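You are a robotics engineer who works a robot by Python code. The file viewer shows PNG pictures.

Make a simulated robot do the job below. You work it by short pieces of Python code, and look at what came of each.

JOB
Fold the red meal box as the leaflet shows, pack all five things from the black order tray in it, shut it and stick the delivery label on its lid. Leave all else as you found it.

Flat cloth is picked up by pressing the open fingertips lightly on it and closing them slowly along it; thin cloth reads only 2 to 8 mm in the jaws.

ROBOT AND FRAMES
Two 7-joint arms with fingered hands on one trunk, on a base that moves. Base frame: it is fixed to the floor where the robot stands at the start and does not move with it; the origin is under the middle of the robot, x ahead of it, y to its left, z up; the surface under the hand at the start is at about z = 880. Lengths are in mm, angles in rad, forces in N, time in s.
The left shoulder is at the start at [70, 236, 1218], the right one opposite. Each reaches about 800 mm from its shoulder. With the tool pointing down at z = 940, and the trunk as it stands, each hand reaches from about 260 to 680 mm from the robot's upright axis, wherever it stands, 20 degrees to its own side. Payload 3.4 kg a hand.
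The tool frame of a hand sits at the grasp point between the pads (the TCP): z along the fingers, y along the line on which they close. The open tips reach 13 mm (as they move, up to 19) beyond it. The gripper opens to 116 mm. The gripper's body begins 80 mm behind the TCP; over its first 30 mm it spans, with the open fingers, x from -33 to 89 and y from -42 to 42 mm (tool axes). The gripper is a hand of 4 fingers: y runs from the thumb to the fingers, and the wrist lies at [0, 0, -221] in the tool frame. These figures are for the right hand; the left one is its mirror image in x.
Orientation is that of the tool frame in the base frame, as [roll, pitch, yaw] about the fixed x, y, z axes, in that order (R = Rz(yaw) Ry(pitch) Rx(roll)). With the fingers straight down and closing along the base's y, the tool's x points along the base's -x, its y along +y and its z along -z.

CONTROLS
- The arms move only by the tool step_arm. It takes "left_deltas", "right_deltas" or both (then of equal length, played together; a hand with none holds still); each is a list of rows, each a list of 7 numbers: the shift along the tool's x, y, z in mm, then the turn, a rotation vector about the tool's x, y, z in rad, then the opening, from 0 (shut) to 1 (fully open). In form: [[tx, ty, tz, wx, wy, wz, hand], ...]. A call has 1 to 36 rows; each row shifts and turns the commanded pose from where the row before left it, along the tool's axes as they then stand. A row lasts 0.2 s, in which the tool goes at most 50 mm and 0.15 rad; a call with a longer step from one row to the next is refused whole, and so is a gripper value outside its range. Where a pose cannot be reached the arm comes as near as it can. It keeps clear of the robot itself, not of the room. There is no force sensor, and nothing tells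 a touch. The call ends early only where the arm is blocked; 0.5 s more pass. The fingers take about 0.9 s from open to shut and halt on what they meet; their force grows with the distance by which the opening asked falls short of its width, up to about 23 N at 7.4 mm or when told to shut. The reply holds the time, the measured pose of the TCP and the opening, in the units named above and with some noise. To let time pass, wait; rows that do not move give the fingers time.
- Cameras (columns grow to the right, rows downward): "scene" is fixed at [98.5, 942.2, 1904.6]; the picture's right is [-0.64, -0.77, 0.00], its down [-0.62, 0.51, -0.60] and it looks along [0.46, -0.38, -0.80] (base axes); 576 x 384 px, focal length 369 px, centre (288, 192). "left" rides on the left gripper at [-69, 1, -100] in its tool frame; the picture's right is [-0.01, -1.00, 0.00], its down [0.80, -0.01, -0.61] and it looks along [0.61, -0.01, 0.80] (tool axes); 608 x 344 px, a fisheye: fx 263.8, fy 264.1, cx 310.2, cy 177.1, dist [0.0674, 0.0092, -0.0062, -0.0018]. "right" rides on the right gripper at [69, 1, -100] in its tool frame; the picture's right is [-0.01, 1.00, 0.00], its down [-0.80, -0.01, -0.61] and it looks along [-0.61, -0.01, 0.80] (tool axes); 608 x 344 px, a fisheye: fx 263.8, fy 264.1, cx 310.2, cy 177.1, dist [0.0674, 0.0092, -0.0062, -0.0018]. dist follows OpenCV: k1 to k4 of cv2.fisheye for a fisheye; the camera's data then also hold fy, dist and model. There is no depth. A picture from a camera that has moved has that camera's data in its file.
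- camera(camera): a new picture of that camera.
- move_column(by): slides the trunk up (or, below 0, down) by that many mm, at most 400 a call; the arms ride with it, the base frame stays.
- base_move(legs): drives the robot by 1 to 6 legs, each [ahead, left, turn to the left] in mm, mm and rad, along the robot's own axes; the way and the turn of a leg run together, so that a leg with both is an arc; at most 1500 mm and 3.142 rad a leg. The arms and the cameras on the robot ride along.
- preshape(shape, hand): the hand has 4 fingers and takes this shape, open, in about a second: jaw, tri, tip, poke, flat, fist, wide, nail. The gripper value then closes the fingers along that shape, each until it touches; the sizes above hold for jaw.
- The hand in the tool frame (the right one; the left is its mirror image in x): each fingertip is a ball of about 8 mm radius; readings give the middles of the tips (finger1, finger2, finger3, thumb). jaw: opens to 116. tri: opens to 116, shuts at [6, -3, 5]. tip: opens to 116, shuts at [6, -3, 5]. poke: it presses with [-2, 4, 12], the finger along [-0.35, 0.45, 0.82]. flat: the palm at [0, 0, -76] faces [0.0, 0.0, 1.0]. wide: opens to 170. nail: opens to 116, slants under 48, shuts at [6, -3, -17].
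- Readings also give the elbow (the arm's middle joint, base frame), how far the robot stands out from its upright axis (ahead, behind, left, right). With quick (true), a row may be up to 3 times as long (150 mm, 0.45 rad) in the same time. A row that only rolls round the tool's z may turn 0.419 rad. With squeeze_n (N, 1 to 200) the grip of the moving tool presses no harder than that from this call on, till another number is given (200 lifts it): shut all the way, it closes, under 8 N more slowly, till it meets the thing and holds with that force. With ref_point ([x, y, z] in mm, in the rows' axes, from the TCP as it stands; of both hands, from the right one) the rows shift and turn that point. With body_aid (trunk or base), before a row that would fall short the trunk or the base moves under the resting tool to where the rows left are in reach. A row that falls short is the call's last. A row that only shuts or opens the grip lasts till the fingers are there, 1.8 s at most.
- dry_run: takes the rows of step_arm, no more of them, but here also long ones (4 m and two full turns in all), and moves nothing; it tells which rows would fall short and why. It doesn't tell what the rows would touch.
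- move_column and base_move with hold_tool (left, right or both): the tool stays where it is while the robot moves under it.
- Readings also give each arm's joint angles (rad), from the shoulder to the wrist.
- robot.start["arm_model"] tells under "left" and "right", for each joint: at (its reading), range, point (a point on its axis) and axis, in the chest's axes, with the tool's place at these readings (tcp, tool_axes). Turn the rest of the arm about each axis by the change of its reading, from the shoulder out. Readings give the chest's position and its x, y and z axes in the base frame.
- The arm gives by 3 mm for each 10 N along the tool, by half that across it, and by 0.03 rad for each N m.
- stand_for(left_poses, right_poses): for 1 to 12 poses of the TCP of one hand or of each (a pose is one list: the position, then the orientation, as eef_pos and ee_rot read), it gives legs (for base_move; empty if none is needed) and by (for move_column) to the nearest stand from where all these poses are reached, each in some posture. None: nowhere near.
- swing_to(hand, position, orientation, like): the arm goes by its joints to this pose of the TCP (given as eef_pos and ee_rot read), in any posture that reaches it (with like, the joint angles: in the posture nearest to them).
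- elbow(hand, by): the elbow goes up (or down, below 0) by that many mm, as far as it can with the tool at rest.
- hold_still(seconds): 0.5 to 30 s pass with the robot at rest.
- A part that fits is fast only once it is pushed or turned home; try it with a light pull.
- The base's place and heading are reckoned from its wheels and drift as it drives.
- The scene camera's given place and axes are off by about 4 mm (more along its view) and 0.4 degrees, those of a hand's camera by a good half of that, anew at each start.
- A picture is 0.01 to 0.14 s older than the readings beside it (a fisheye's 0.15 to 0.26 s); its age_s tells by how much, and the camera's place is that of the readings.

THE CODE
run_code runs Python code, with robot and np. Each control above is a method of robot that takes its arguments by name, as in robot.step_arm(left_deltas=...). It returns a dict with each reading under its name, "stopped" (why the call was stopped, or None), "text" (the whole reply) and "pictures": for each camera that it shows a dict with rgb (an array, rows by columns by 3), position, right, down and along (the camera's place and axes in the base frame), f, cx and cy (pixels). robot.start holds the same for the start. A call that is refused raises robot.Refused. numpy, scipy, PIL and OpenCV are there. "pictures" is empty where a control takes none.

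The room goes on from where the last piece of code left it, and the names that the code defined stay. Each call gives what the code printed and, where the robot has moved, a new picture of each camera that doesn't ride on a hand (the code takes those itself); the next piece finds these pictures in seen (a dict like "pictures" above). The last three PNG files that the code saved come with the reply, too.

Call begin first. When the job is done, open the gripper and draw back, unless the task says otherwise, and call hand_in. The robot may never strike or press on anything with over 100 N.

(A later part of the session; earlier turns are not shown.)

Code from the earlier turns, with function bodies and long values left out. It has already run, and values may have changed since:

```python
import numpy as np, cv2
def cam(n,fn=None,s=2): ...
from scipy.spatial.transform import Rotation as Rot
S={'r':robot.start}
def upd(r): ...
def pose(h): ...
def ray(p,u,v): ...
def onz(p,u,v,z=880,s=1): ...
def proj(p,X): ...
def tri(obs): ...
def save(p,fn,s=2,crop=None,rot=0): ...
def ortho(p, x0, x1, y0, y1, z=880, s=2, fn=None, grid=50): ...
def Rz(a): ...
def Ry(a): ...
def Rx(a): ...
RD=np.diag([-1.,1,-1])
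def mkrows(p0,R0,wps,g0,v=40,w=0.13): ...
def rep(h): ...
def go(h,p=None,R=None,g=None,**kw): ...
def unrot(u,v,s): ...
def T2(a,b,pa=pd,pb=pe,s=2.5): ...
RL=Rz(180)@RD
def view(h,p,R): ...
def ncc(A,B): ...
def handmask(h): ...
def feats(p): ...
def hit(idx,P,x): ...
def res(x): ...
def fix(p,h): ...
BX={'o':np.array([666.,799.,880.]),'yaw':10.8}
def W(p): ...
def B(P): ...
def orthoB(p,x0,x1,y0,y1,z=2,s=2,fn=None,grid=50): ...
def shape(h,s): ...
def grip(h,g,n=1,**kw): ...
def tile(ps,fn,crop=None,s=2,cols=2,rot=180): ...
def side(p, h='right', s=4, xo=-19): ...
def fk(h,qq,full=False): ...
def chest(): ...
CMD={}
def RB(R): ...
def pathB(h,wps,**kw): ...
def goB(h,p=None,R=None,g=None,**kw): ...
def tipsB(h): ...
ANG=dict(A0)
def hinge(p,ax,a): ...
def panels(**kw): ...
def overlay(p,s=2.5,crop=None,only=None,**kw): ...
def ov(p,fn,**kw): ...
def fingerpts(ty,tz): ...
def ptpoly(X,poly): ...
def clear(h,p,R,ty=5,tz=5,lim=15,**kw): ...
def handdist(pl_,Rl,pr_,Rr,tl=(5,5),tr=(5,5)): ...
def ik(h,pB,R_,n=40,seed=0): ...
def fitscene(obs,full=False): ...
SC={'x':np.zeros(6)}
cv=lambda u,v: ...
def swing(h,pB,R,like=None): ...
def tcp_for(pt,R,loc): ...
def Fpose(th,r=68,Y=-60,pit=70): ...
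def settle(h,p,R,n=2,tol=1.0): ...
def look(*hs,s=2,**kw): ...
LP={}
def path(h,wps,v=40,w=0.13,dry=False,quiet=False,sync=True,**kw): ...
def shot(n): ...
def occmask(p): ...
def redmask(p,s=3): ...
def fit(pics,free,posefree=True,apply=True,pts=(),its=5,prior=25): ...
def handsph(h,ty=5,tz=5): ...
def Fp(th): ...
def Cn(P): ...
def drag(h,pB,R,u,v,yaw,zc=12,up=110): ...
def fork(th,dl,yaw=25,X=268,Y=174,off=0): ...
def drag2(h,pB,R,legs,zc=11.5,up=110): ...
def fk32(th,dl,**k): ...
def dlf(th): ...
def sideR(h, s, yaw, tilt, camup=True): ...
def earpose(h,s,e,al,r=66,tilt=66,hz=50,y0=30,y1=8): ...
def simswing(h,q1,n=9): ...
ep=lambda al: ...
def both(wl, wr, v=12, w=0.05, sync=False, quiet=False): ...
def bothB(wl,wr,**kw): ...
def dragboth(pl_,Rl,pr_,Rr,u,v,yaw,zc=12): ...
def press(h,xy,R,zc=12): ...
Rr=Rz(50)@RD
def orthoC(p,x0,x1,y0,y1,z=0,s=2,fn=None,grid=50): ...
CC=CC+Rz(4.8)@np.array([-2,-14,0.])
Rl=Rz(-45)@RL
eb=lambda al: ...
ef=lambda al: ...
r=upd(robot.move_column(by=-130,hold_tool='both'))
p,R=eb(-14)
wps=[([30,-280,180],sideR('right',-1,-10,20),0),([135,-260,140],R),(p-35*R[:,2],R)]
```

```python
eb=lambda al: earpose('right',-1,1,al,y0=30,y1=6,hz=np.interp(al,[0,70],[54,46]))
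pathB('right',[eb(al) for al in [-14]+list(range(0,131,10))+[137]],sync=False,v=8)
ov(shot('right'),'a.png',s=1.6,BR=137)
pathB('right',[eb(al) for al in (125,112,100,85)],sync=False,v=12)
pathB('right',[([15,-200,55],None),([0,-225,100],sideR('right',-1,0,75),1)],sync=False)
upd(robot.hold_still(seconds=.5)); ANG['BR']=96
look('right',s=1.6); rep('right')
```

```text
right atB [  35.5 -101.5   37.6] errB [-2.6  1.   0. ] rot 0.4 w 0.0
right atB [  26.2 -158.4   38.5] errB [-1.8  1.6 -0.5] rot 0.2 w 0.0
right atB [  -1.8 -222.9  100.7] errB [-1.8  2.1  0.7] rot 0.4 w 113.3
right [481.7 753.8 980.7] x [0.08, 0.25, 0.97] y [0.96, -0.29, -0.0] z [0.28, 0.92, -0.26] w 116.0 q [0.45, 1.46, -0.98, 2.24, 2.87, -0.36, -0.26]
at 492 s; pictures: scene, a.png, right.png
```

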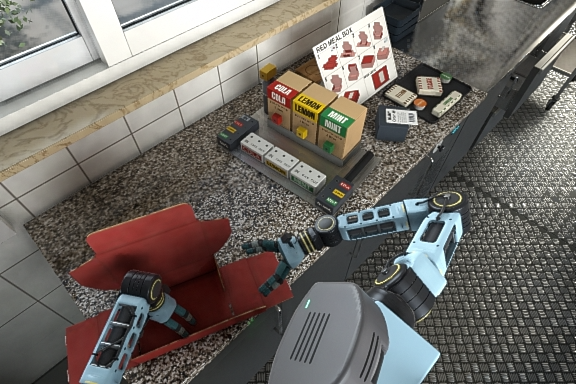

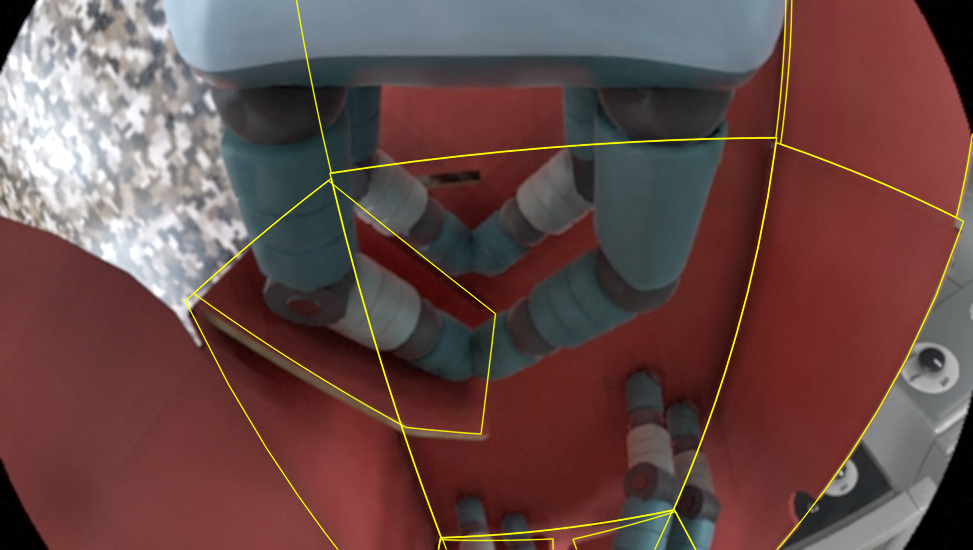

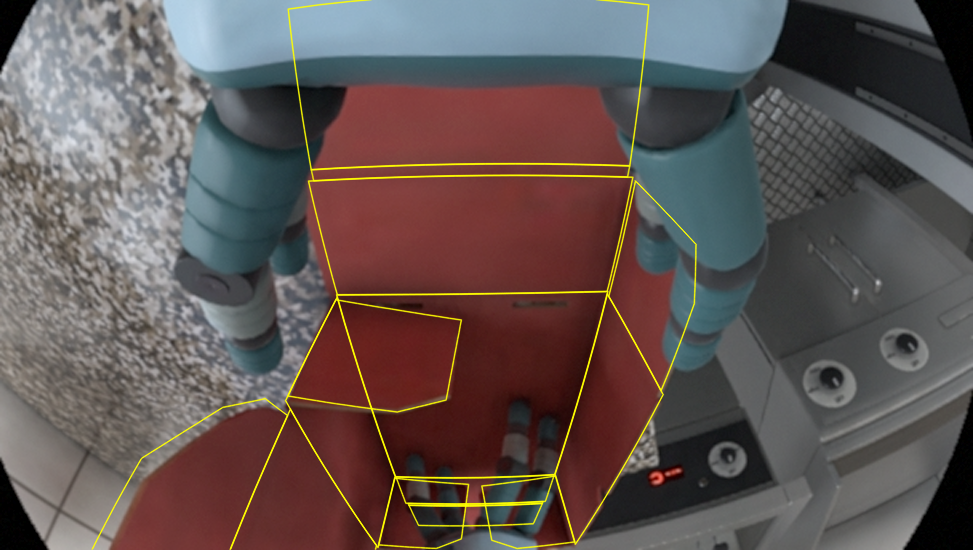

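```python
goB('left',[-5,40,32],sync=False,v=15,quiet=True)
grip('right',0)
r=upd(robot.move_column(by=140,hold_tool='both')); print(r['stopped'],Cn(chest()[0])); rep('right')
press('left',[-5,40],Rl,11.5)
ef=lambda al: earpose('right',-1,-1,al,y0=24,y1=0,hz=np.interp(al,[0,70],[54,46]))
p,R=ef(-16)
wps=[([-60,-262,100],None,0),([-135,-250,70],R),(p-35*R[:,2],R)]
if pathB('right',wps+[ef(al) for al in range(-16,141,13)],dry=True):
    pathB('right',wps,v=30); settle('right',wps[-1][0],R); print(Cn(S['r']['right_elbow'])); goB('right',p,R,sync=False,v=15)
    look('right',s=1.6)
```

```text
right w 0.0 [[19.3, 6.4, 5.6], [-18.9, 4.3, 4.6], [-19.8, -5.0, 5.6], [16.7, -2.4, 3.2]]
None [-337.  -287.7  451.5]
right [479.9 752.5 977. ] x [0.08, 0.25, 0.97] y [0.96, -0.3, -0.0] z [0.29, 0.92, -0.26] w 0.0 q [0.19, 1.13, -0.96, 1.85, 2.85, -0.48, -0.59]
left atB [-4.9 40.6 14.8] errB [0.1 0.6 3.3] rot 0.3 w 114.6
every row is in reach
right atB [-141.2 -232.1   47.1] errB [-0.6 -0.2 -2.1] rot 0.4 w 0.0
[-406.3 -687.3  284.4]
right atB [-129.4 -202.6   35.2] errB [-1.9  0.   0.3] rot 0.2 w 0.0
at 513 s; pictures: scene, right.png
```

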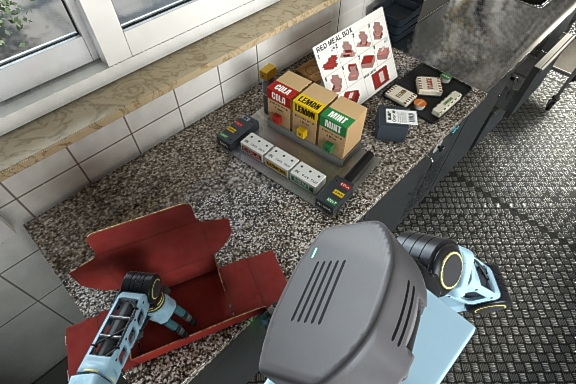

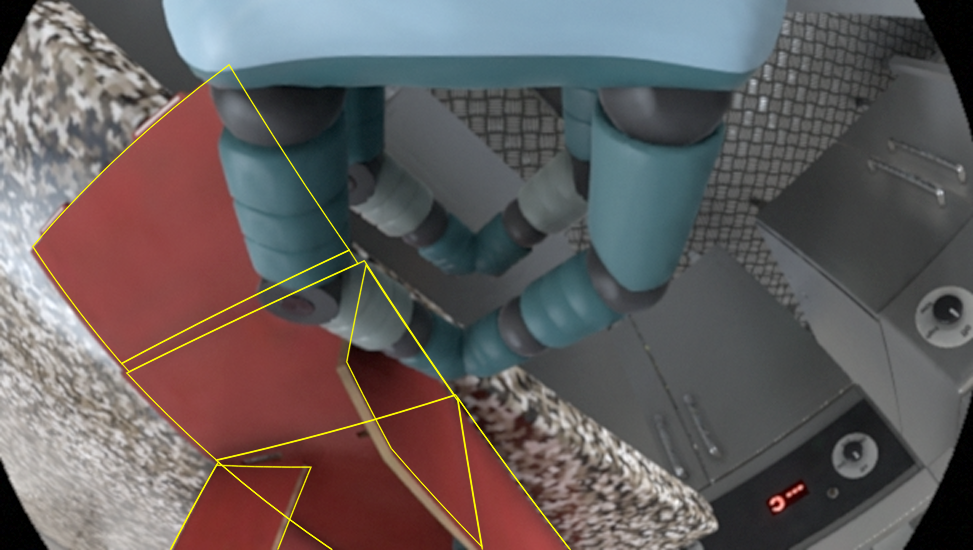

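```python
pathB('right',[ef(al) for al in list(range(-10,131,10))+[136]],sync=False,v=8)
ov(shot('right'),'a.png',s=1.6,FR=136)
pathB('right',[ef(al) for al in (125,112,100,85)],sync=False,v=12)
pathB('right',[([-15,-200,55],None),([0,-215,120],sideR('right',-1,0,60),1)],sync=False)
upd(robot.hold_still(seconds=.5)); ANG['FR']=96
fit([shot('right'),shot('left')],['F','Bk','lid'],its=7,apply=False)
look('right',s=2); rep('right')
```

```text
right atB [ -40.5 -104.3   40.1] errB [-0.8 -0.9  1.6] rot 0.5 w 0.0
right atB [ -31.5 -161.6   39.9] errB [-1.8 -1.7 -0.2] rot 0.3 w 0.0
right atB [  -0.3 -217.8  121.2] errB [-0.3 -2.8  1.2] rot 0.5 w 111.6
fit d [ 3.2  0.4 -0.2] {'F': '84.8±0.3', 'Bk': '85.0±0.3', 'lid': '2.1±0.6'} n [119, 27] med 0.93
right [ 484.6  758.5 1001.1] x [0.15, 0.47, 0.87] y [0.96, -0.29, -0.0] z [0.25, 0.83, -0.49] w 115.7 q [0.66, 1.26, -1.34, 2.06, 2.17, -0.28, 0.26]
at 523 s; pictures: scene, a.png, right.png
```

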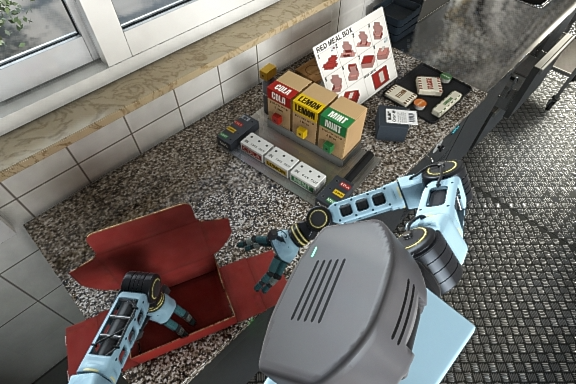

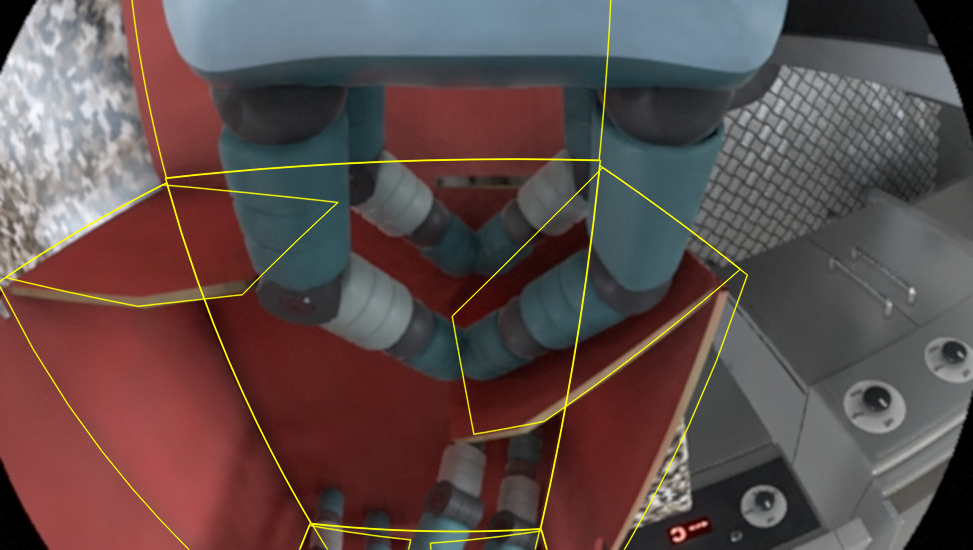

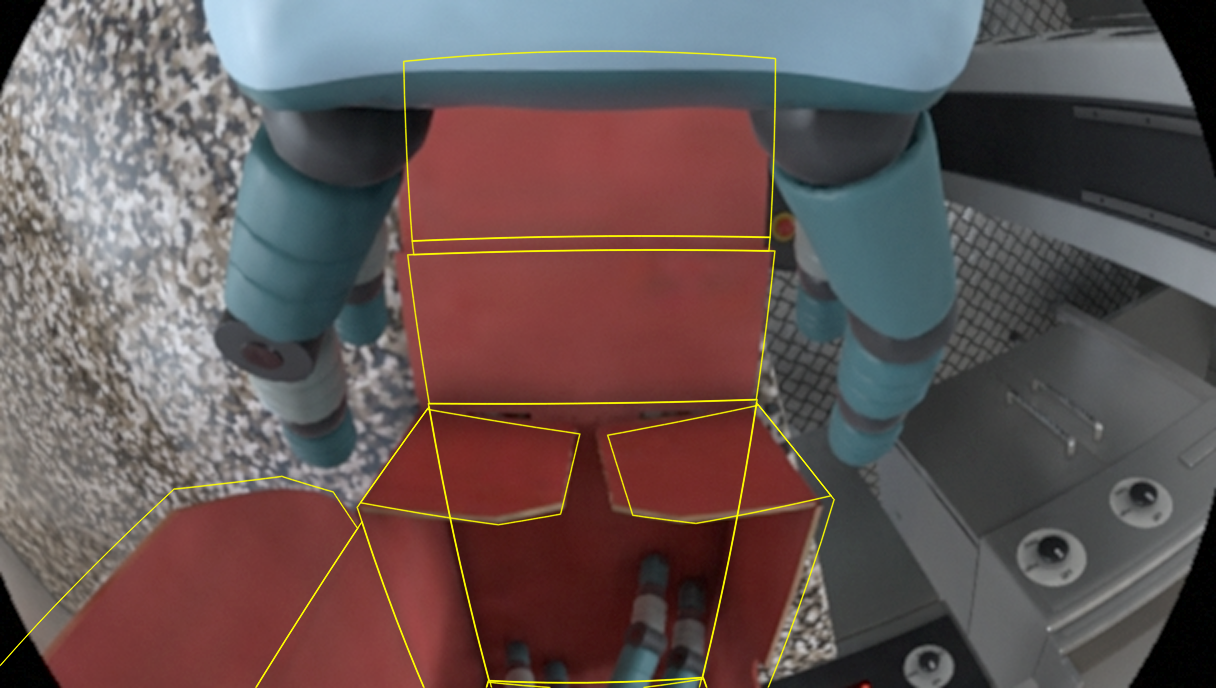

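```python
fit([shot('right'),shot('left')],['F','Bk','lid'],its=7)
def sidept(s,a,b,sl,X,off=9):
    n='L' if s>0 else 'R'; panels(**{n:a,n+'1':b,n+'2':b}); return (panels.T[n+'2']@np.array([X,s*(219.5+sl),.8-off,1]))[:3]
def liftpose(h,s,a,X0=-68,yaw0=45):
    b=max(a,0)*.25; c=sidept(s,a,b,np.interp(a,[0,50],[66,58]),np.interp(a,[10,60],[X0,X0*.8]),10)
    R=sideR(h,s,np.interp(a,[15,70],[yaw0,yaw0*.3]),np.interp(a+2*b,[0,70,135],[88,80,38]))
    return tcp_for(c,R,[(19 if h=='right' else -19),0,5]),R
for a_ in(-6,0,10,20,30,45,60,75,88):
    p,R=liftpose('right',-1,a_); b=max(a_,0)*.25
    print(a_,p,clear('right',p,R,lim=18,R=max(a_,0),R1=b,R2=b) if False else '',end=' ')
    k=dict(ANG);ANG.update(R=max(a_,0),R1=b,R2=b);print(clear('right',p,R,lim=18),'hd %.0f'%handdist([-5,40,15],Rl,p,R,(66,5),(5,5)));ANG.update(k)
p,R=liftpose('right',-1,-6); pre=p-55*R[:,2]; print(pre,clear('right',pre+[0,0,20],R,lim=30),Cn(W(pre-221*R[:,2])))
wps=[([-60,-320,100],None,0),(pre+[0,0,80],R),(pre,R),(p,R)]
pathB('right',wps+[liftpose('right',-1,a_) for a_ in (10,30,50,70,88)],dry=True,v=50,w=.15)
ik('right',pre,R,n=8);
```

```text
fit d [ 3.1  0.4 -0.2] {'F': '84.9±0.3', 'Bk': '84.9±0.3', 'lid': '2.3±0.6'} n [118, 27] med 0.96
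-6 [ -72.  -287.6  -43.9]  R2 16f, counter 10t hd 248
0 [ -72.  -289.5  -28. ]  R2 1t, counter 11t hd 249
10 [ -72.4 -287.3    4.5]  R2 -0t, counter 12t hd 246
20 [ -69.8 -278.5   35.2]  R2 -0t, counter 14t hd 239
30 [ -66.9 -263.7   62.7]  R2 -1t hd 227
45 [ -62.3 -232.1   95.4]  R2 -1t hd 203
60 [ -58.4 -196.   118.8]  R2 -0t hd 174
75 [ -58.  -155.4  129.9]  R2 0t hd 132
88 [ -58.6 -119.5  128.3]  R1 17t, R2 0t hd 95
[-110.9 -326.5  -42. ] R2 26t [-279.2 -547.5  -34.3]
every row is in reach
  margin 0.82 [-0.25, 0.73, -1.2, 1.35, 1.0, 1.19, 1.08] elbowB [-249.5 -626.2  234.3]
  margin 0.74 [-0.13, 0.75, -1.39, 1.35, -2.01, -1.27, -2.1] elbowB [-227.5 -622.   234. ]
  margin 0.27 [-0.71, -0.13, 0.23, 1.35, 2.38, -1.08, -1.11] elbowB [-423.6 -490.5  227.3]
at 523 s; pictures: scene
```

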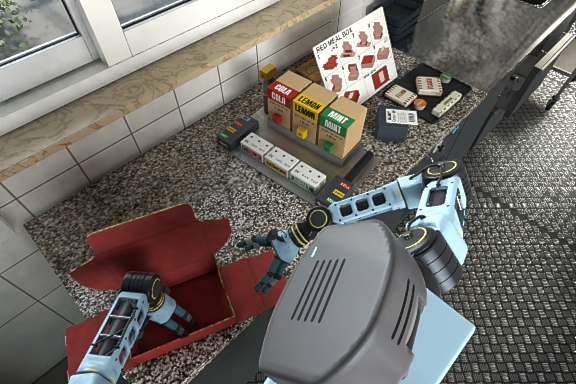

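```python
pathB('right',wps[:3],v=30); settle('right',pre,R); goB('right',p,R,sync=False,v=12)
look('right',s=1.6)
pathB('right',[liftpose('right',-1,a_) for a_ in range(0,31,5)],sync=False,v=9)
ANG.update(R=30,R1=7,R2=7); q1=shot('right'); ov(q1,'a.png',s=1.6)
```

```text
right atB [-112.8 -327.3  -43.2] errB [-1.9 -0.8 -1.2] rot 0.6 w 0.0
right atB [ -71.2 -286.2  -42. ] errB [0.8 1.4 1.9] rot 0.3 w 0.0
right atB [ -65.8 -262.1   65.3] errB [1.1 1.5 2.6] rot 0.3 w 0.0
at 534 s; pictures: scene, right.png, a.png
```

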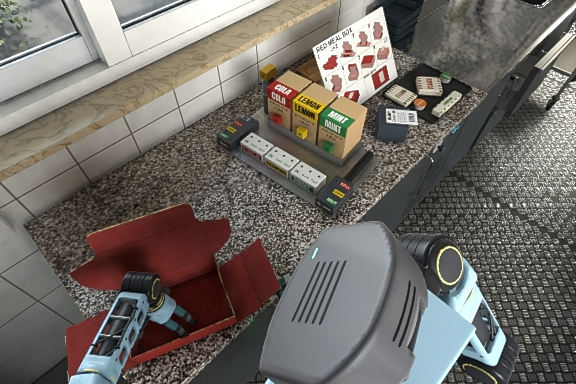

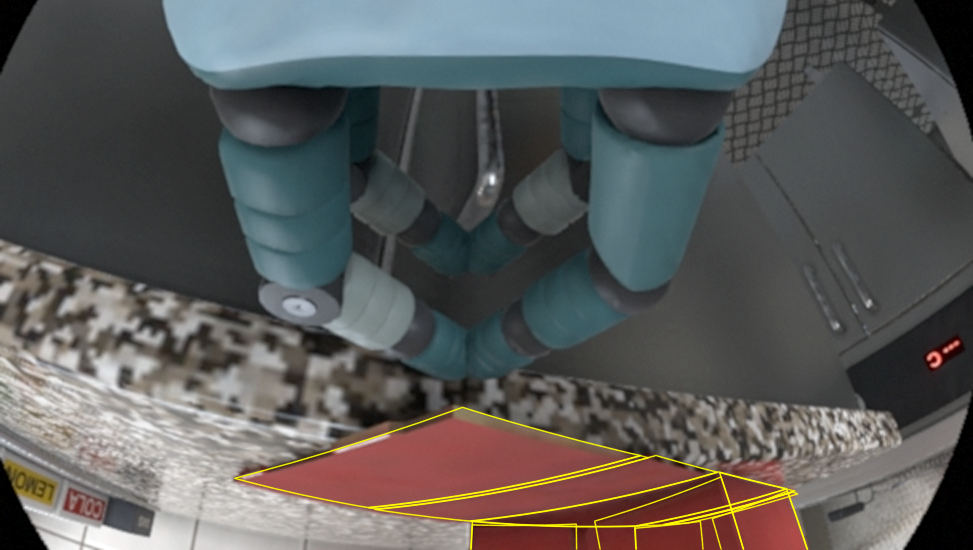

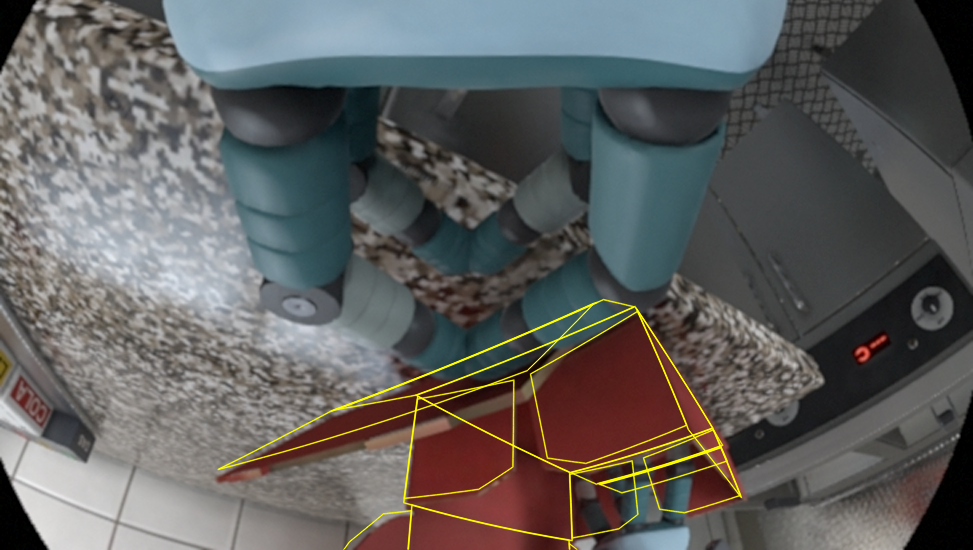

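```python
def scenecal(free=()):
    k=dict(BX);ka=dict(ANG);p=shot('scene');fit([p],list(free),its=7,prior=5);o1,y1=BX['o'],BX['yaw'];BX.update(k);ANG.update(ka)
    Rd=Rz(k['yaw']-y1);x=SC['x'].copy();base=p['position']-x[:3]
    SC['x']=np.r_[k['o']+Rd@(p['position']-o1)-base,Rot.from_matrix(Rd@Rot.from_rotvec(x[3:]/1000).as_matrix()).as_rotvec()*1000];print(SC['x'])
ANG.update(R=27,R1=12,R2=12)
scenecal(['lid','R','R2'])
fit([q1,shot('scene')],['R','R1','R2'],posefree=False,its=7,prior=8); look('scene','right',s=1.6)
```

```text
fit d [-0.7  2.6 -0. ] {'lid': '2.0±0.2', 'R': '27.0±5.0', 'R2': '12.0±5.0'} n [181] med 0.74
[  3.6  26.7  -4.8  -4.    3.4 -10.3]
fit d [-0.  0.  0.] {'R': '32.8±0.2', 'R1': '1.7±3.0', 'R2': '9.5±3.0'} n [146, 177] med 1.07
at 534 s; pictures: s.png, right.png
```

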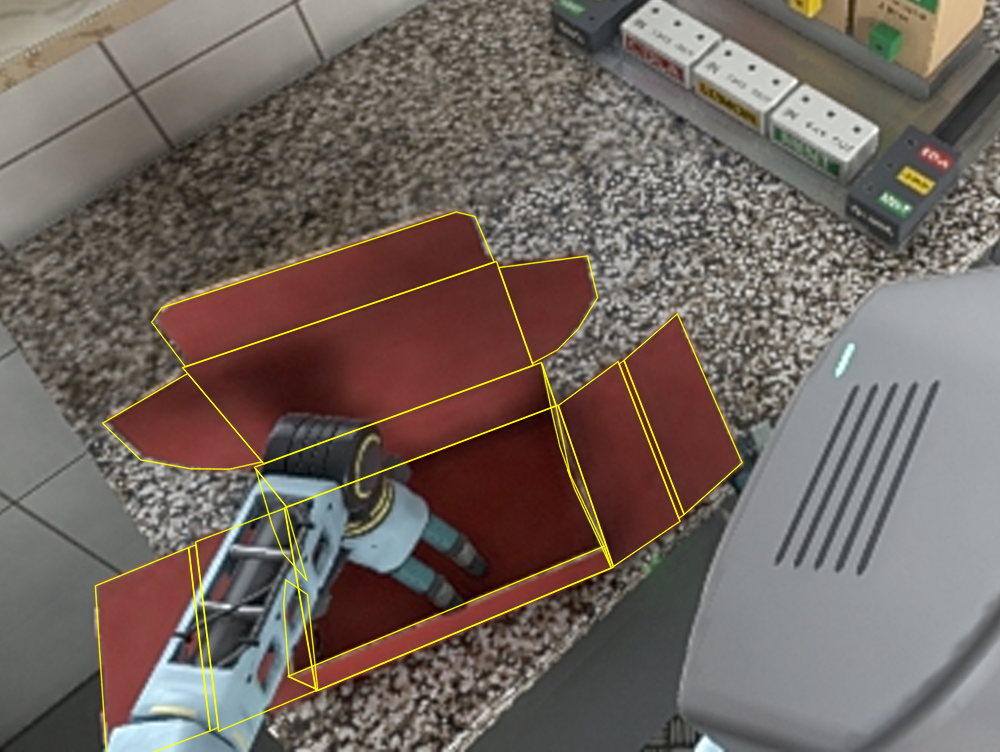

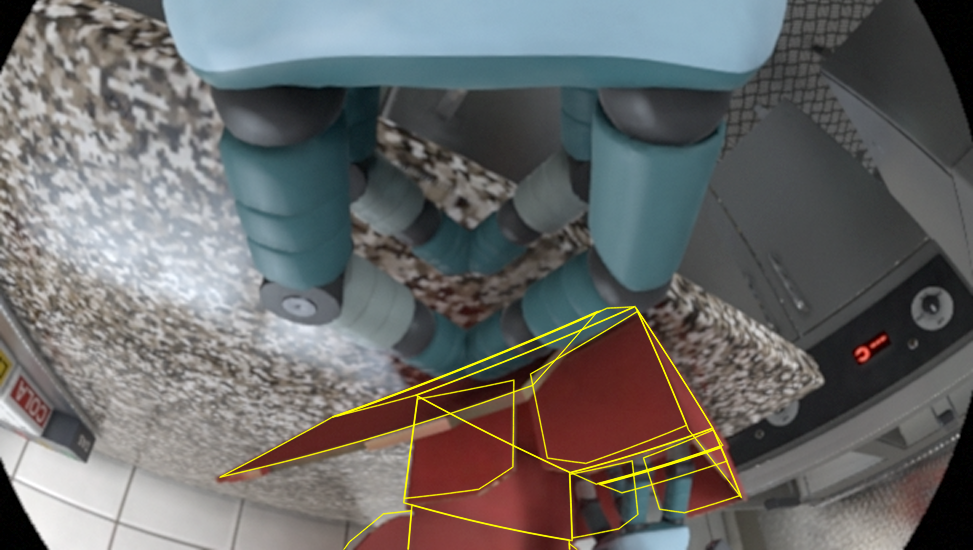

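```python
def liftpose2(h,s,a,b,X0=-68,yaw0=45):
    c=sidept(s,a,b,np.interp(a,[0,50],[66,58]),np.interp(a,[10,60],[X0,X0*.8]),10)
    R=sideR(h,s,np.interp(a,[15,70],[yaw0,yaw0*.3]),np.interp(a+2*b,[0,70,140],[88,80,36]))
    return tcp_for(c,R,[(19 if h=='right' else -19),0,5]),R
pathB('right',[liftpose2('right',-1,a_,b_) for a_,b_ in ((36,7),(44,7),(52,8),(60,8),(68,8),(76,8),(84,8),(89,9))],sync=False,v=9)
ANG.update(R=89,R1=9,R2=9); fit([shot('right'),shot('scene')],['R','R1','R2'],its=7,prior=8,apply=False); ov(shot('right'),'a.png',s=1.6)
pathB('right',[liftpose2('right',-1,90,b_) for b_ in (14,20,26)],sync=False,v=8)
ANG.update(R=90,R1=26,R2=26); fit([shot('right'),shot('scene')],['R','R1','R2'],its=7,prior=8,apply=False); look('scene','right',s=1.6)
```

```text
right atB [ -56.6 -140.7  134.6] errB [ 1.2 -0.4  2.1] rot 0.3 w 0.0
fit d [0.6 1.  0.2] {'R': '87.7±0.5', 'R1': '6.5±4.5', 'R2': '8.5±6.4'} n [52, 165] med 0.76
Traceback (most recent call last):
  File "code75", line 8, in <module>
    pathB('right',[liftpose2('right',-1,90,b_) for b_ in (14,20,26)],sync=False,v=8)
    ~~~~~^^^^^^^^^^^^^^^^^^^^^^^^^^^^^^^^^^^^^^^^^^^^^^^^^^^^^^^^^^^^^^^^^^^^^^^^^^^
  File "code22", line 18, in pathB
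    return path(h,[tuple([None if w[0] is None else W(w[0]),None if len(w)<2 or w[1] is None else RB(w[1])]+list(w[2:])) for w in wps],**kw)
  File "code37", line 12, in path
    if not d.startswith('every') and not kw.get('body_aid'): raise RuntimeError('not run (chunk %d): '%i+d[:400])
                                                             ^^^^^^^^^^^^^^^^^^^^^^^^^^^^^^^^^^^^^^^^^^^^^^^^^^^^
RuntimeError: not run (chunk 0): right hand would fall short: row 3, 4, 5, 6 (row 3: joint 3, 5 at its end (1 is at the shoulder); short by 6.0 mm and 0.087 rad; another posture of the arm reaches the last pose; with body_aid the robot looks for a place from which the rows are in reach)
at 539 s; pictures: scene, a.png
```

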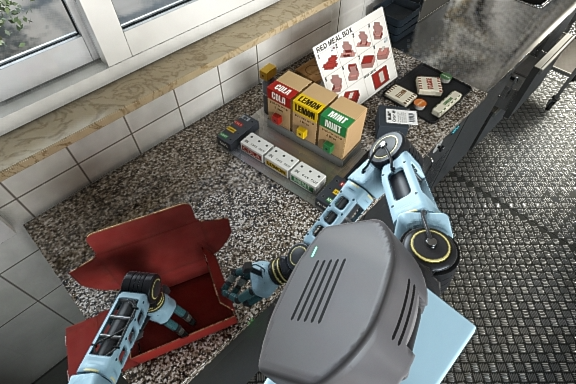

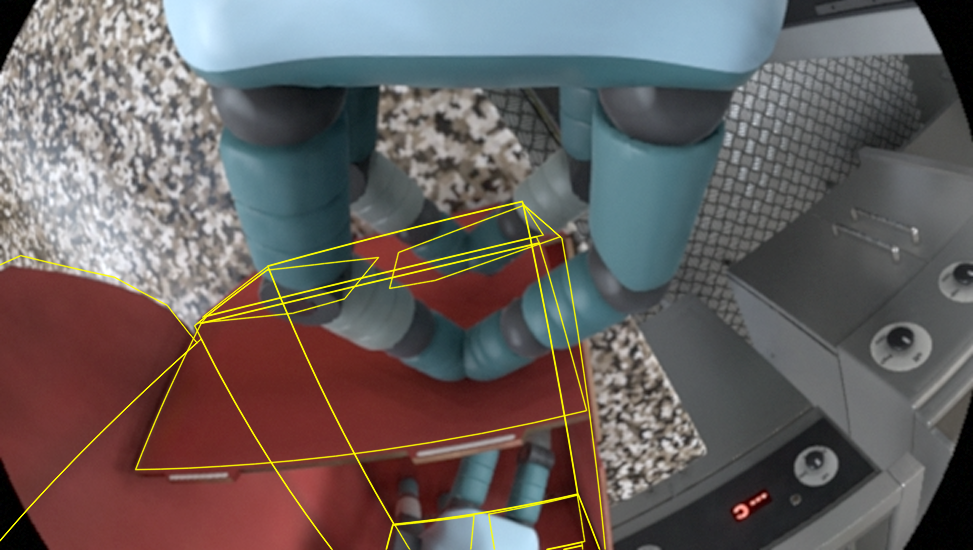

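```python
rep('right')
Rn=Rz(BX['yaw']).T@CMD['right'][1]
pp=lambda a_,b_:(tcp_for(sidept(-1,a_,b_,58,-54,10),Rn,[19,0,5]),Rn)
pathB('right',[pp(90,b_) for b_ in (13,18)],sync=False,v=8)
pathB('right',[pp(a_,b_) for a_,b_ in ((90,10),(80,7),(70,5))]+[liftpose2('right',-1,a_,b_) for a_,b_ in ((60,3),(50,1),(44,0))],sync=False,v=12)
pathB('right',[([-55,-300,90],None),([-40,-320,170],None,1)],sync=False)
upd(robot.hold_still(seconds=.5))
ANG.update(R=52,R1=3,R2=3); fit([shot('right'),shot('scene')],['R','R1','R2'],its=7,prior=8); look('scene','right',s=1.6); rep('right')
```

```text
right [ 456.1  848.2 1014.6] x [0.28, 0.47, 0.84] y [0.86, -0.51, -0.0] z [0.43, 0.72, -0.54] w 0.0 q [1.44, 0.89, -2.24, 2.29, 2.84, 0.55, 0.01]
right atB [ -55.9 -119.5  129.7] errB [ 1.5 -0.3  3.1] rot 0.2 w 0.0
right atB [ -60.6 -249.5   78. ] errB [1.6 1.5 1.6] rot 0.5 w 0.0
right atB [ -37.1 -319.5  168.3] errB [ 2.9  0.5 -1.7] rot 0.4 w 111.4
fit d [ 0.2 -0.3 -0.3] {'R': '60.4±0.6', 'R1': '1.9±5.3', 'R2': '5.1±5.6'} n [95, 148] med 0.74
right [ 421.3  671.6 1048.4] x [0.09, 0.08, 0.99] y [0.7, -0.71, -0.0] z [0.7, 0.7, -0.12] w 115.7 q [0.81, 1.59, -2.03, 2.29, 1.21, 0.79, 1.1]
at 547 s; pictures: scene, s.png, right.png
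```

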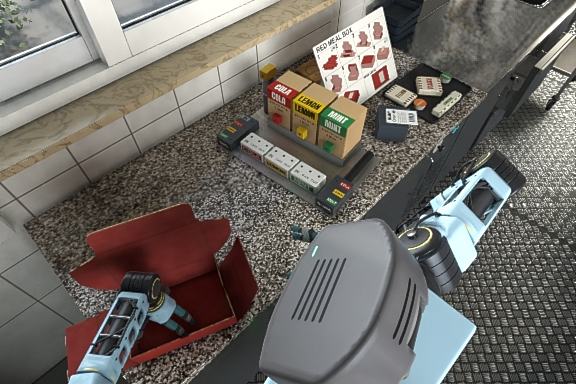

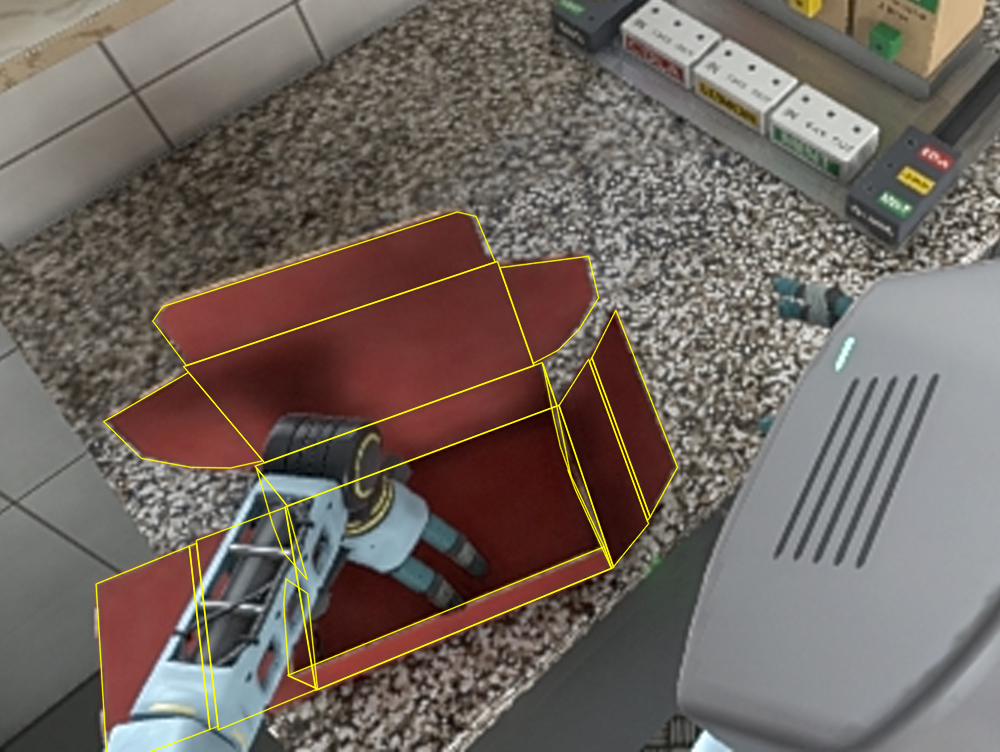

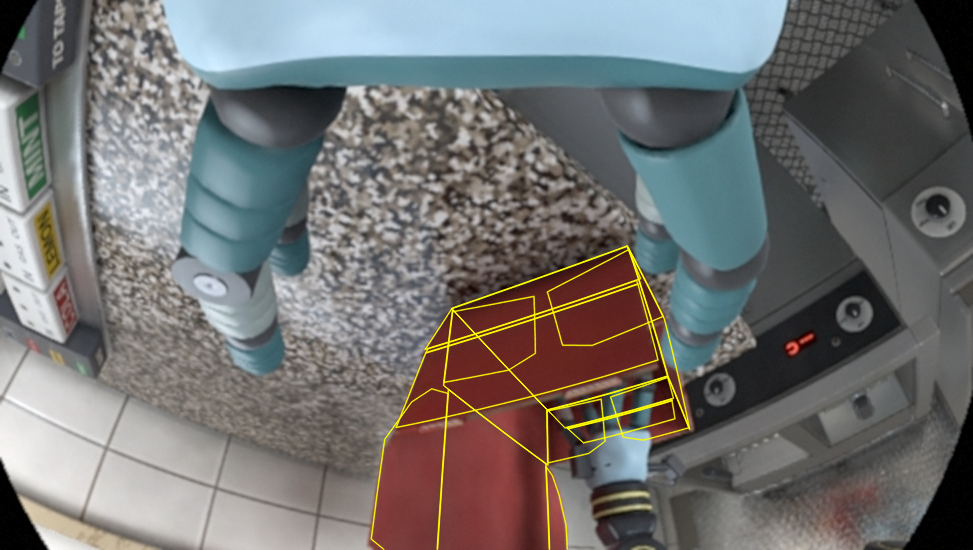

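```python
o=ik('right',[-30,-300,260],RD,n=10); q=[x for x in o if x[1][4]>0.5 and x[1][5]<0][0][1]
goB('right',[-40,-330,260],None,1,quiet=True); simswing('right',q,7)
```

```text
margin 0.20 [-0.72, 2.28, 0.78, 2.31, 1.92, -1.18, -0.01] elbowB [ -59.4 -584.5  586.8]
Traceback (most recent call last):
  File "code77", line 3, in <module>
    goB('right',[-40,-330,260],None,1,quiet=True); simswing('right',q,7)
    ~~~^^^^^^^^^^^^^^^^^^^^^^^^^^^^^^^^^^^^^^^^^^
  File "code22", line 19, in goB
    def goB(h,p=None,R=None,g=None,**kw): return pathB(h,[(p,R,g)],**kw)
                                                 ~~~~~^^^^^^^^^^^^^^^^^^
  File "code22", line 18, in pathB
    return path(h,[tuple([None if w[0] is None else W(w[0]),None if len(w)<2 or w[1] is None else RB(w[1])]+list(w[2:])) for w in wps],**kw)
  File "code37", line 12, in path
    if not d.startswith('every') and not kw.get('body_aid'): raise RuntimeError('not run (chunk %d): '%i+d[:400])
                                                             ^^^^^^^^^^^^^^^^^^^^^^^^^^^^^^^^^^^^^^^^^^^^^^^^^^^^
RuntimeError: not run (chunk 0): right hand would fall short: row 3 (row 3: joint 4 at its end (1 is at the shoulder); short by 26.0 mm and 0.0 rad; the last pose is in reach with the trunk moved by 50.0 mm; with body_aid the robot looks for a place from which the rows are in reach)
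at 547 s; pictures: scene
```

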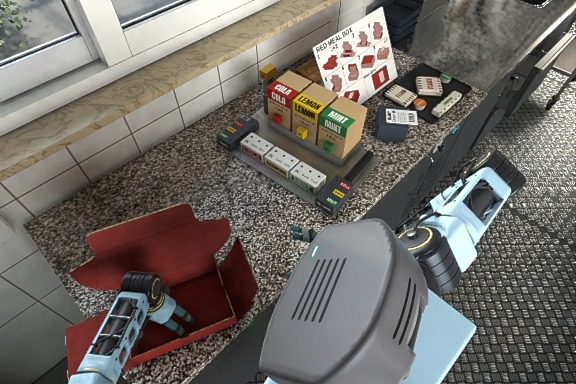

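```python
o=ik('right',[70,-340,200],RD,n=14); qs=[x[1] for x in o if x[1][4]>0.5 and x[1][5]<0 and x[1][0]>0.3]; simswing('right',qs[0],8)
```

```text
margin 0.50 [1.49, 1.13, -1.59, 2.01, 1.5, -1.51, -0.29] elbowB [ -44.3 -621.8  443.2]
  margin 0.30 [-0.85, 2.26, 0.59, 2.01, 1.85, -1.07, -0.34] elbowB [ -45.4 -585.3  560.8]
  margin 0.15 [1.51, 1.13, -1.62, 2.01, -1.63, 1.5, 2.85] elbowB [ -44.1 -621.7  445.4]
   tcp [ -38.3 -321.5  170.1] C [  -7.9 -483.7  170.1] wristC [-176.4 -624.8  196.6] elbC [-264.1 -798.6  431.2] 
   tcp [ -25.7 -292.7  138.6] C [  14.7 -461.7  138.6] wristC [-127.9 -617.5  205.1] elbC [-246.  -796.6  421.7] 
   tcp [ -10.7 -276.2  115.6] C [  34.8 -452.2  115.6] wristC [ -80.4 -608.3  222.3] elbC [-226.3 -793.3  415.7] R2 50t
   tcp [   6.8 -271.6  103.9] C [  52.8 -454.6  103.9] wristC [ -35.7 -597.4  248. ] elbC [-205.8 -788.8  413.6] R2 50t
   tcp [  25.6 -277.4  105.5] C [  68.  -467.1  105.5] wristC [   4.6 -585.1  281.8] elbC [-184.9 -783.1  415.3] R2 50f
   tcp [  43.9 -292.   121.8] C [  79.4 -487.5  121.8] wristC [  39.  -571.5  322.7] elbC [-164.5 -776.2  420.9] R2 56f
   tcp [  59.5 -313.5  153.4] C [  85.6 -513.3  153.4] wristC [  66.3 -557.   369.6] elbC [-145.1 -768.2  430.3] 
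   tcp [  70.1 -340.1  199.9] C [  85.3 -541.9  199.9] wristC [  85.4 -541.9  421.3] elbC [-127.3 -759.2  443.2]
at 547 s; pictures: none, as the robot has not moved
```

```python
swing('right',[70,-340,200],RD,qs[0])
goB('left',[-5,40,45],sync=False,v=15,quiet=True)
Rl=Rz(-90)@RL
pathB('left',[([-5,40,135],None),([0,168,135],Rl,.6)],quiet=True); press('left',[0,168],Rl)
Rr=Rz(0)@RD
pathB('right',[([10,-300,230],RD),([0,-30,230],RD),([0,-30,130],RD)],quiet=True); print(clear('right',[0,-30,15],RD,66,5,lim=30),handdist([0,168,15],Rl,[0,-30,15],RD,(42,5),(66,5)))
press('right',[0,-30],Rr)
dragboth([0,168],Rl,[0,-30],Rr,150,-232,8)
```

```text
None
right [ 516.9  619.2 1079.8] x [-0.95, 0.3, 0.0] y [0.3, 0.95, 0.0] z [-0.0, 0.0, -1.0] w 115.8 q [1.43, 1.14, -1.51, 2.03, 1.48, -1.53, -0.3]
left atB [  1.9 167.6  15.3] errB [ 1.9 -0.4  3.3] rot 0.1 w 68.8
floor 0t, F 26c, FR 19t, BR 19t, R 29t, counter 2t 93.45118572576347
right atB [  1.1 -30.1  14.3] errB [ 1.1 -0.1  2.3] rot 0.0 w 115.8
left atB [  3.8 170.5  16. ] errB [3.8 2.5 4. ] w 68.0
right atB [ -0.9 -28.2  13.7] errB [-0.9  1.8  1.7] w 116.1
at 568 s; pictures: scene
```

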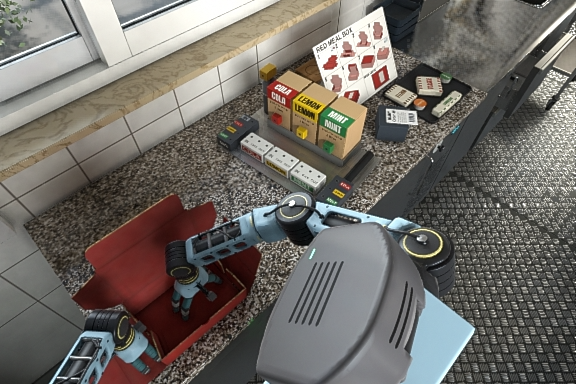

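```python
goB('left',[0,168,45],sync=False,v=15,quiet=True)
pathB('left',[([0,175,130],None,1),([-20,260,190],Rz(-80)@Ry(10)@RL)],quiet=True); upd(robot.hold_still(seconds=.5))
fit([shot('left'),shot('right'),shot('scene')],['F','Bk','lid','R'],its=7); print(Cn(BX['o']),BX['yaw']); look('left','scene',s=1.6)
def lp(a,b): return liftpose2('left',1,a,b,X0=-45,yaw0=50)
k=dict(ANG)
for a_,b_ in((-6,0),(0,0),(10,2),(20,4),(45,7),(70,8),(89,9)):
    p,R=lp(a_,b_);ANG.update(L=max(a_,0),L1=b_,L2=b_);print(a_,p,clear('left',p,R,lim=18),Cn(W(p-221*R[:,2])))
ANG.update(k); p,R=lp(-6,0); pre=p-62*R[:,2]; print(clear('left',pre+[0,0,20],R,lim=30),Cn(W(pre-221*R[:,2]))); o=ik('left',pre,R,n=8); print([Cn(W(x[2])) for x in o[:4]]); rep('left')
```

```text
fit d [-4.6  7.6 -9.7] {'F': '84.1±0.4', 'Bk': '81.9±0.3', 'lid': '5.2±0.5', 'R': '64.6±0.6'} n [108, 39, 163] med 0.70
[ 144.4 -225.1    0. ] 3.0604240776045497
-6 [-49.3 287.3 -43.9] L2 15f [-61.  210.6 -36.2]
0 [-49.3 289.1 -28. ] L2 -1f [-60.9 212.5 -20.3]
10 [-49.7 287.    3.3] L2 -2f [-61.2 210.2  17.1]
20 [-48.1 278.8  33. ] L2 -2f [-51.  210.5  53. ]
45 [-42.7 239.1  89.7] L2 -1t [  2.5 206.  123.3]
70 [-38.9 186.6 123.4] L2 -0t [ 63.6 164.6 199.2]
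89 [-39.8 140.2 132.5] L2 -0t [ 66.5  96.1 253.7]
L2 17t [-107.2  251.8  -34. ]
[]
left [ 477.9 1183.6 1068.7] x [0.38, -0.91, -0.17] y [-0.92, -0.39, -0.0] z [-0.07, 0.16, -0.99] w 114.6 q [1.46, 1.12, -1.57, 1.92, 1.41, -1.64, -2.02]
at 573 s; pictures: scene, left.png, s.png
```

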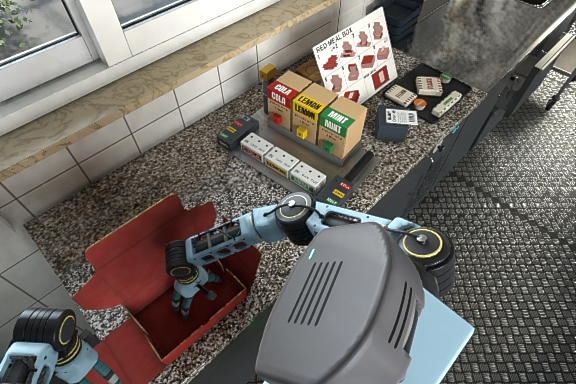

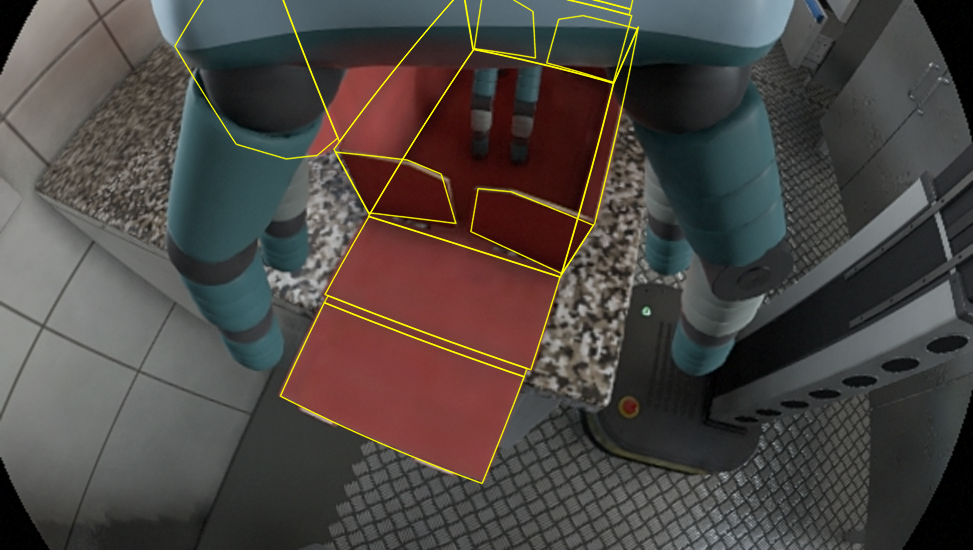

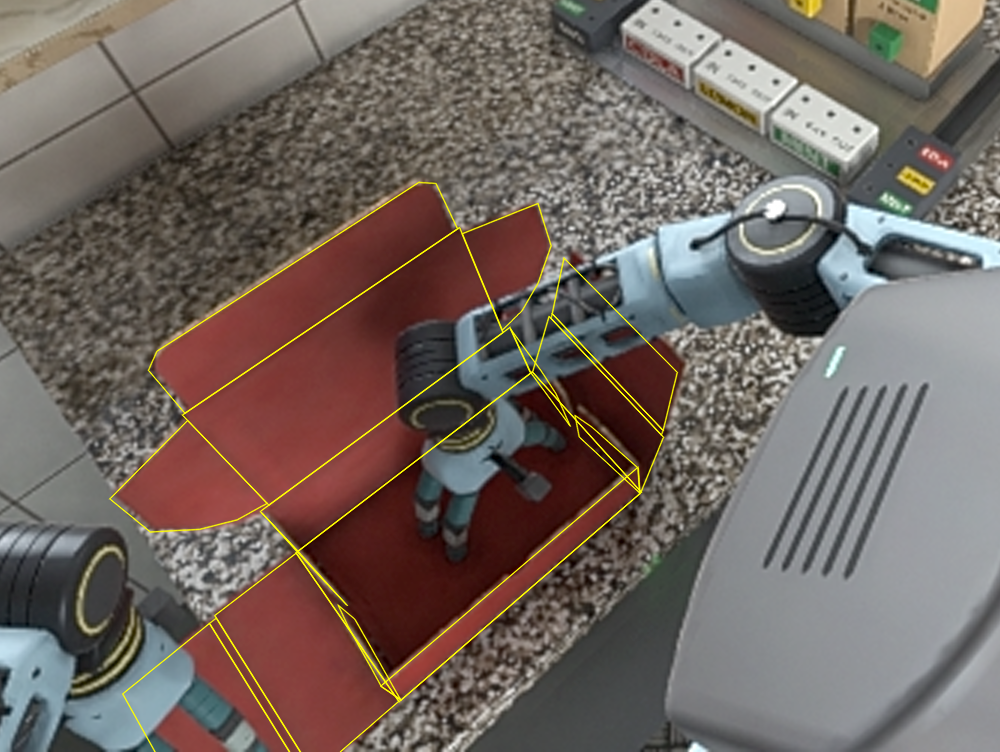

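```python
ANG.update(R=61)
goB('right',B(pose('right')[0])+[0,0,18],sync=True,v=15,quiet=True)
r=upd(robot.move_column(by=-70,hold_tool='both')); print(r['stopped'],Cn(chest()[0]))
press('right',[0,-15],RD,11.5)
def lp(a,b): return liftpose2('left',1,a,b,X0=-52,yaw0=62)
p,R=lp(-6,0); pre=p+[-62,8,0]; print(clear('left',pre+[0,0,20],R,lim=30),Cn(W(pre-221*R[:,2])),Cn(W(pre)))
o=ik('left',pre,R,n=8); print([Cn(W(x[2])) for x in o[:4]])
o=ik('left',pre+[40,0,200],R,n=12); print([Cn(W(x[2])) for x in o[:4]])
for x in o[:2]: simswing('left',x[1],7)
```

```text
None [-336.5 -285.2  382.9]
right atB [  0.6 -13.7  13.4] errB [0.6 1.3 1.9] rot 0.3 w 115.6
L2 23t [-157.4  182.2  -36.2] [ 34.4  72.7 -43.9]
  margin 0.87 [-0.08, 1.15, -1.08, 1.31, 0.85, 1.14, 1.67] elbowB [-425.9  401.3  247.7]
  margin 0.68 [0.08, 1.17, -1.31, 1.31, -2.18, -1.19, -1.51] elbowB [-410.7  404.2  253.2]
  margin 0.46 [-0.3, 0.06, 0.73, 1.31, 1.91, -1.34, -0.44] elbowB [-482.9  196.4  118.5]
[array([-269.1,  188.9,  247.7]), array([-253.8,  191.4,  253.2]), array([-332.3,  -14.1,  118.5])]
  margin 0.48 [0.17, 1.82, -1.2, 2.03, 1.19, 0.98, 1.62] elbowB [-426.   434.5  425.9]
  margin 0.48 [0.02, 1.83, -1.07, 2.03, -1.92, -1.02, -1.54] elbowB [-416.6  433.6  431.3]
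  margin 0.48 [-0.45, 0.15, 0.73, 2.03, 1.84, -1.1, 0.23] elbowB [-519.5  219.4  133.9]
  margin 0.10 [-0.41, 0.1, 0.76, 2.03, -1.35, 1.16, -2.9] elbowB [-509.4  207.4  127.8]
[array([-268.2,  222.1,  425.9]), array([-258.8,  221. ,  431.3]), array([-368.2,    9.9,  133.9]), array([-358.5,   -2.4,  127.8])]
   tcp [-61.5 245.6 191.8] C [ 90.4  22.2 191.8] wristC [101.3 -14.3 409.9] elbC [-128.5  185.2  391.2] 
   tcp [-30.9 223.1 122.5] C [120.3  -1.2 122.5] wristC [ 90.2  24.7 340.3] elbC [-158.  200.  364.] 
   tcp [ -8.6 220.7  82.4] C [142.5  -4.2  82.4] wristC [ 63.2  62.1 278.2] elbC [-192.2  211.6  351.6] 
   tcp [  0.1 237.3  68.5] C [151.7  12.1  68.5] wristC [ 23.8  97.1 227.9] elbC [-225.2  219.7  354.2] L 51t, L1 50t, L2 50t, counter 52t
   tcp [ -9.  262.4  78.5] C [143.4  37.4  78.5] wristC [-23.1 129.1 192.1] elbC [-251.6  224.2  370. ] L2 51f
   tcp [-36.2 283.7 109.4] C [116.8  59.6 109.4] wristC [-71.9 157.3 171.2] elbC [-266.9  225.   395.6] 
   tcp [-79.  294.3 156.1] C [ 74.4  71.5 156.1] wristC [-117.7  181.2  163.9] elbC [-268.2  222.1  425.9] 
   tcp [-61.5 245.6 191.8] C [ 90.4  22.2 191.8] wristC [101.3 -14.3 409.9] elbC [-128.5  185.2  391.2] 
   tcp [-20.1 353.1 146.9] C [135.1 128.4 146.9] wristC [ 89.6  26.  337.9] elbC [-159.2  200.4  361.9] 
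   tcp [ -5.7 450.2 152.3] C [152.4 225.1 152.3] wristC [ 61.   64.5 274.4] elbC [-194.9  212.2  349.5] 
   tcp [ -2.2 496.6 193.3] C [157.3 271.3 193.3] wristC [ 20.  100.4 224.1] elbC [-228.5  220.2  353.9] 
   tcp [ -0.3 471.  229.7] C [158.4 245.7 229.7] wristC [-27.5 132.4 189.6] elbC [-253.3  224.5  372.7] 
   tcp [-15.7 388.3 220. ] C [140.5 163.5 220. ] wristC [-75.2 159.6 170.5] elbC [-264.3  224.7  400.7] 
   tcp [-79.  294.3 156.1] C [ 74.4  71.5 156.1] wristC [-117.8  181.2  163.9] elbC [-258.8  221.   431.3]
at 580 s; pictures: scene
```

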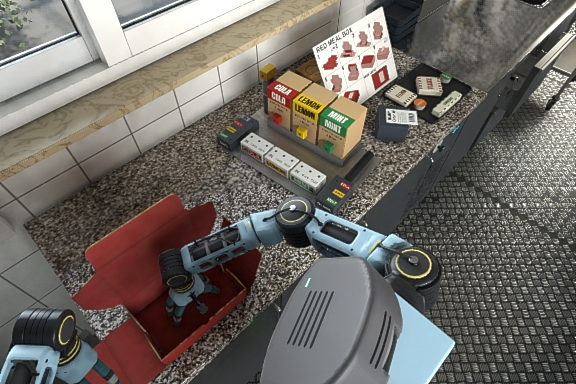

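```python
grip('left',0); swing('left',pre+[40,0,200],R,o[0][1])
seq=[lp(a_,b_) for a_,b_ in ((0,0),(6,1),(12,2),(20,4),(28,5),(36,7),(44,7),(52,8),(60,8),(68,8),(76,8),(84,8),(89,9))]
if pathB('left',[(pre+[0,0,70],R),(pre,R),(p,R)]+seq,dry=True,v=50,w=.15):
    pathB('left',[(pre+[0,0,70],R),(pre,R)],v=25); settle('left',pre,R); goB('left',p,R,sync=False,v=12); ov(shot('left'),'a.png',s=1.6)
    pathB('left',seq[:5],sync=False,v=9); look('left',s=1.6,L=28,L1=5,L2=5)
```

```text
left w 0.0 [[-18.6, 8.1, 6.0], [19.1, 10.2, 5.1], [19.0, -5.1, 5.3], [-18.6, -5.6, 5.4]]
None
left [ 454.1 1230.4 1035.4] x [-0.03, 0.01, -1.0] y [0.42, 0.91, -0.0] z [0.9, -0.42, -0.04] w 0.0 q [0.22, 1.83, -1.24, 2.05, 1.18, 0.97, 1.63]
left hand would fall short: row 20 (row 20: joint 3, 7 at its end (1 is at the shoulder); short by 6.0 mm and 0.035 rad; another posture of the arm reaches the last pose; with body_aid the robot looks for a place from which the rows are in reach)
at 588 s; pictures: scene
```

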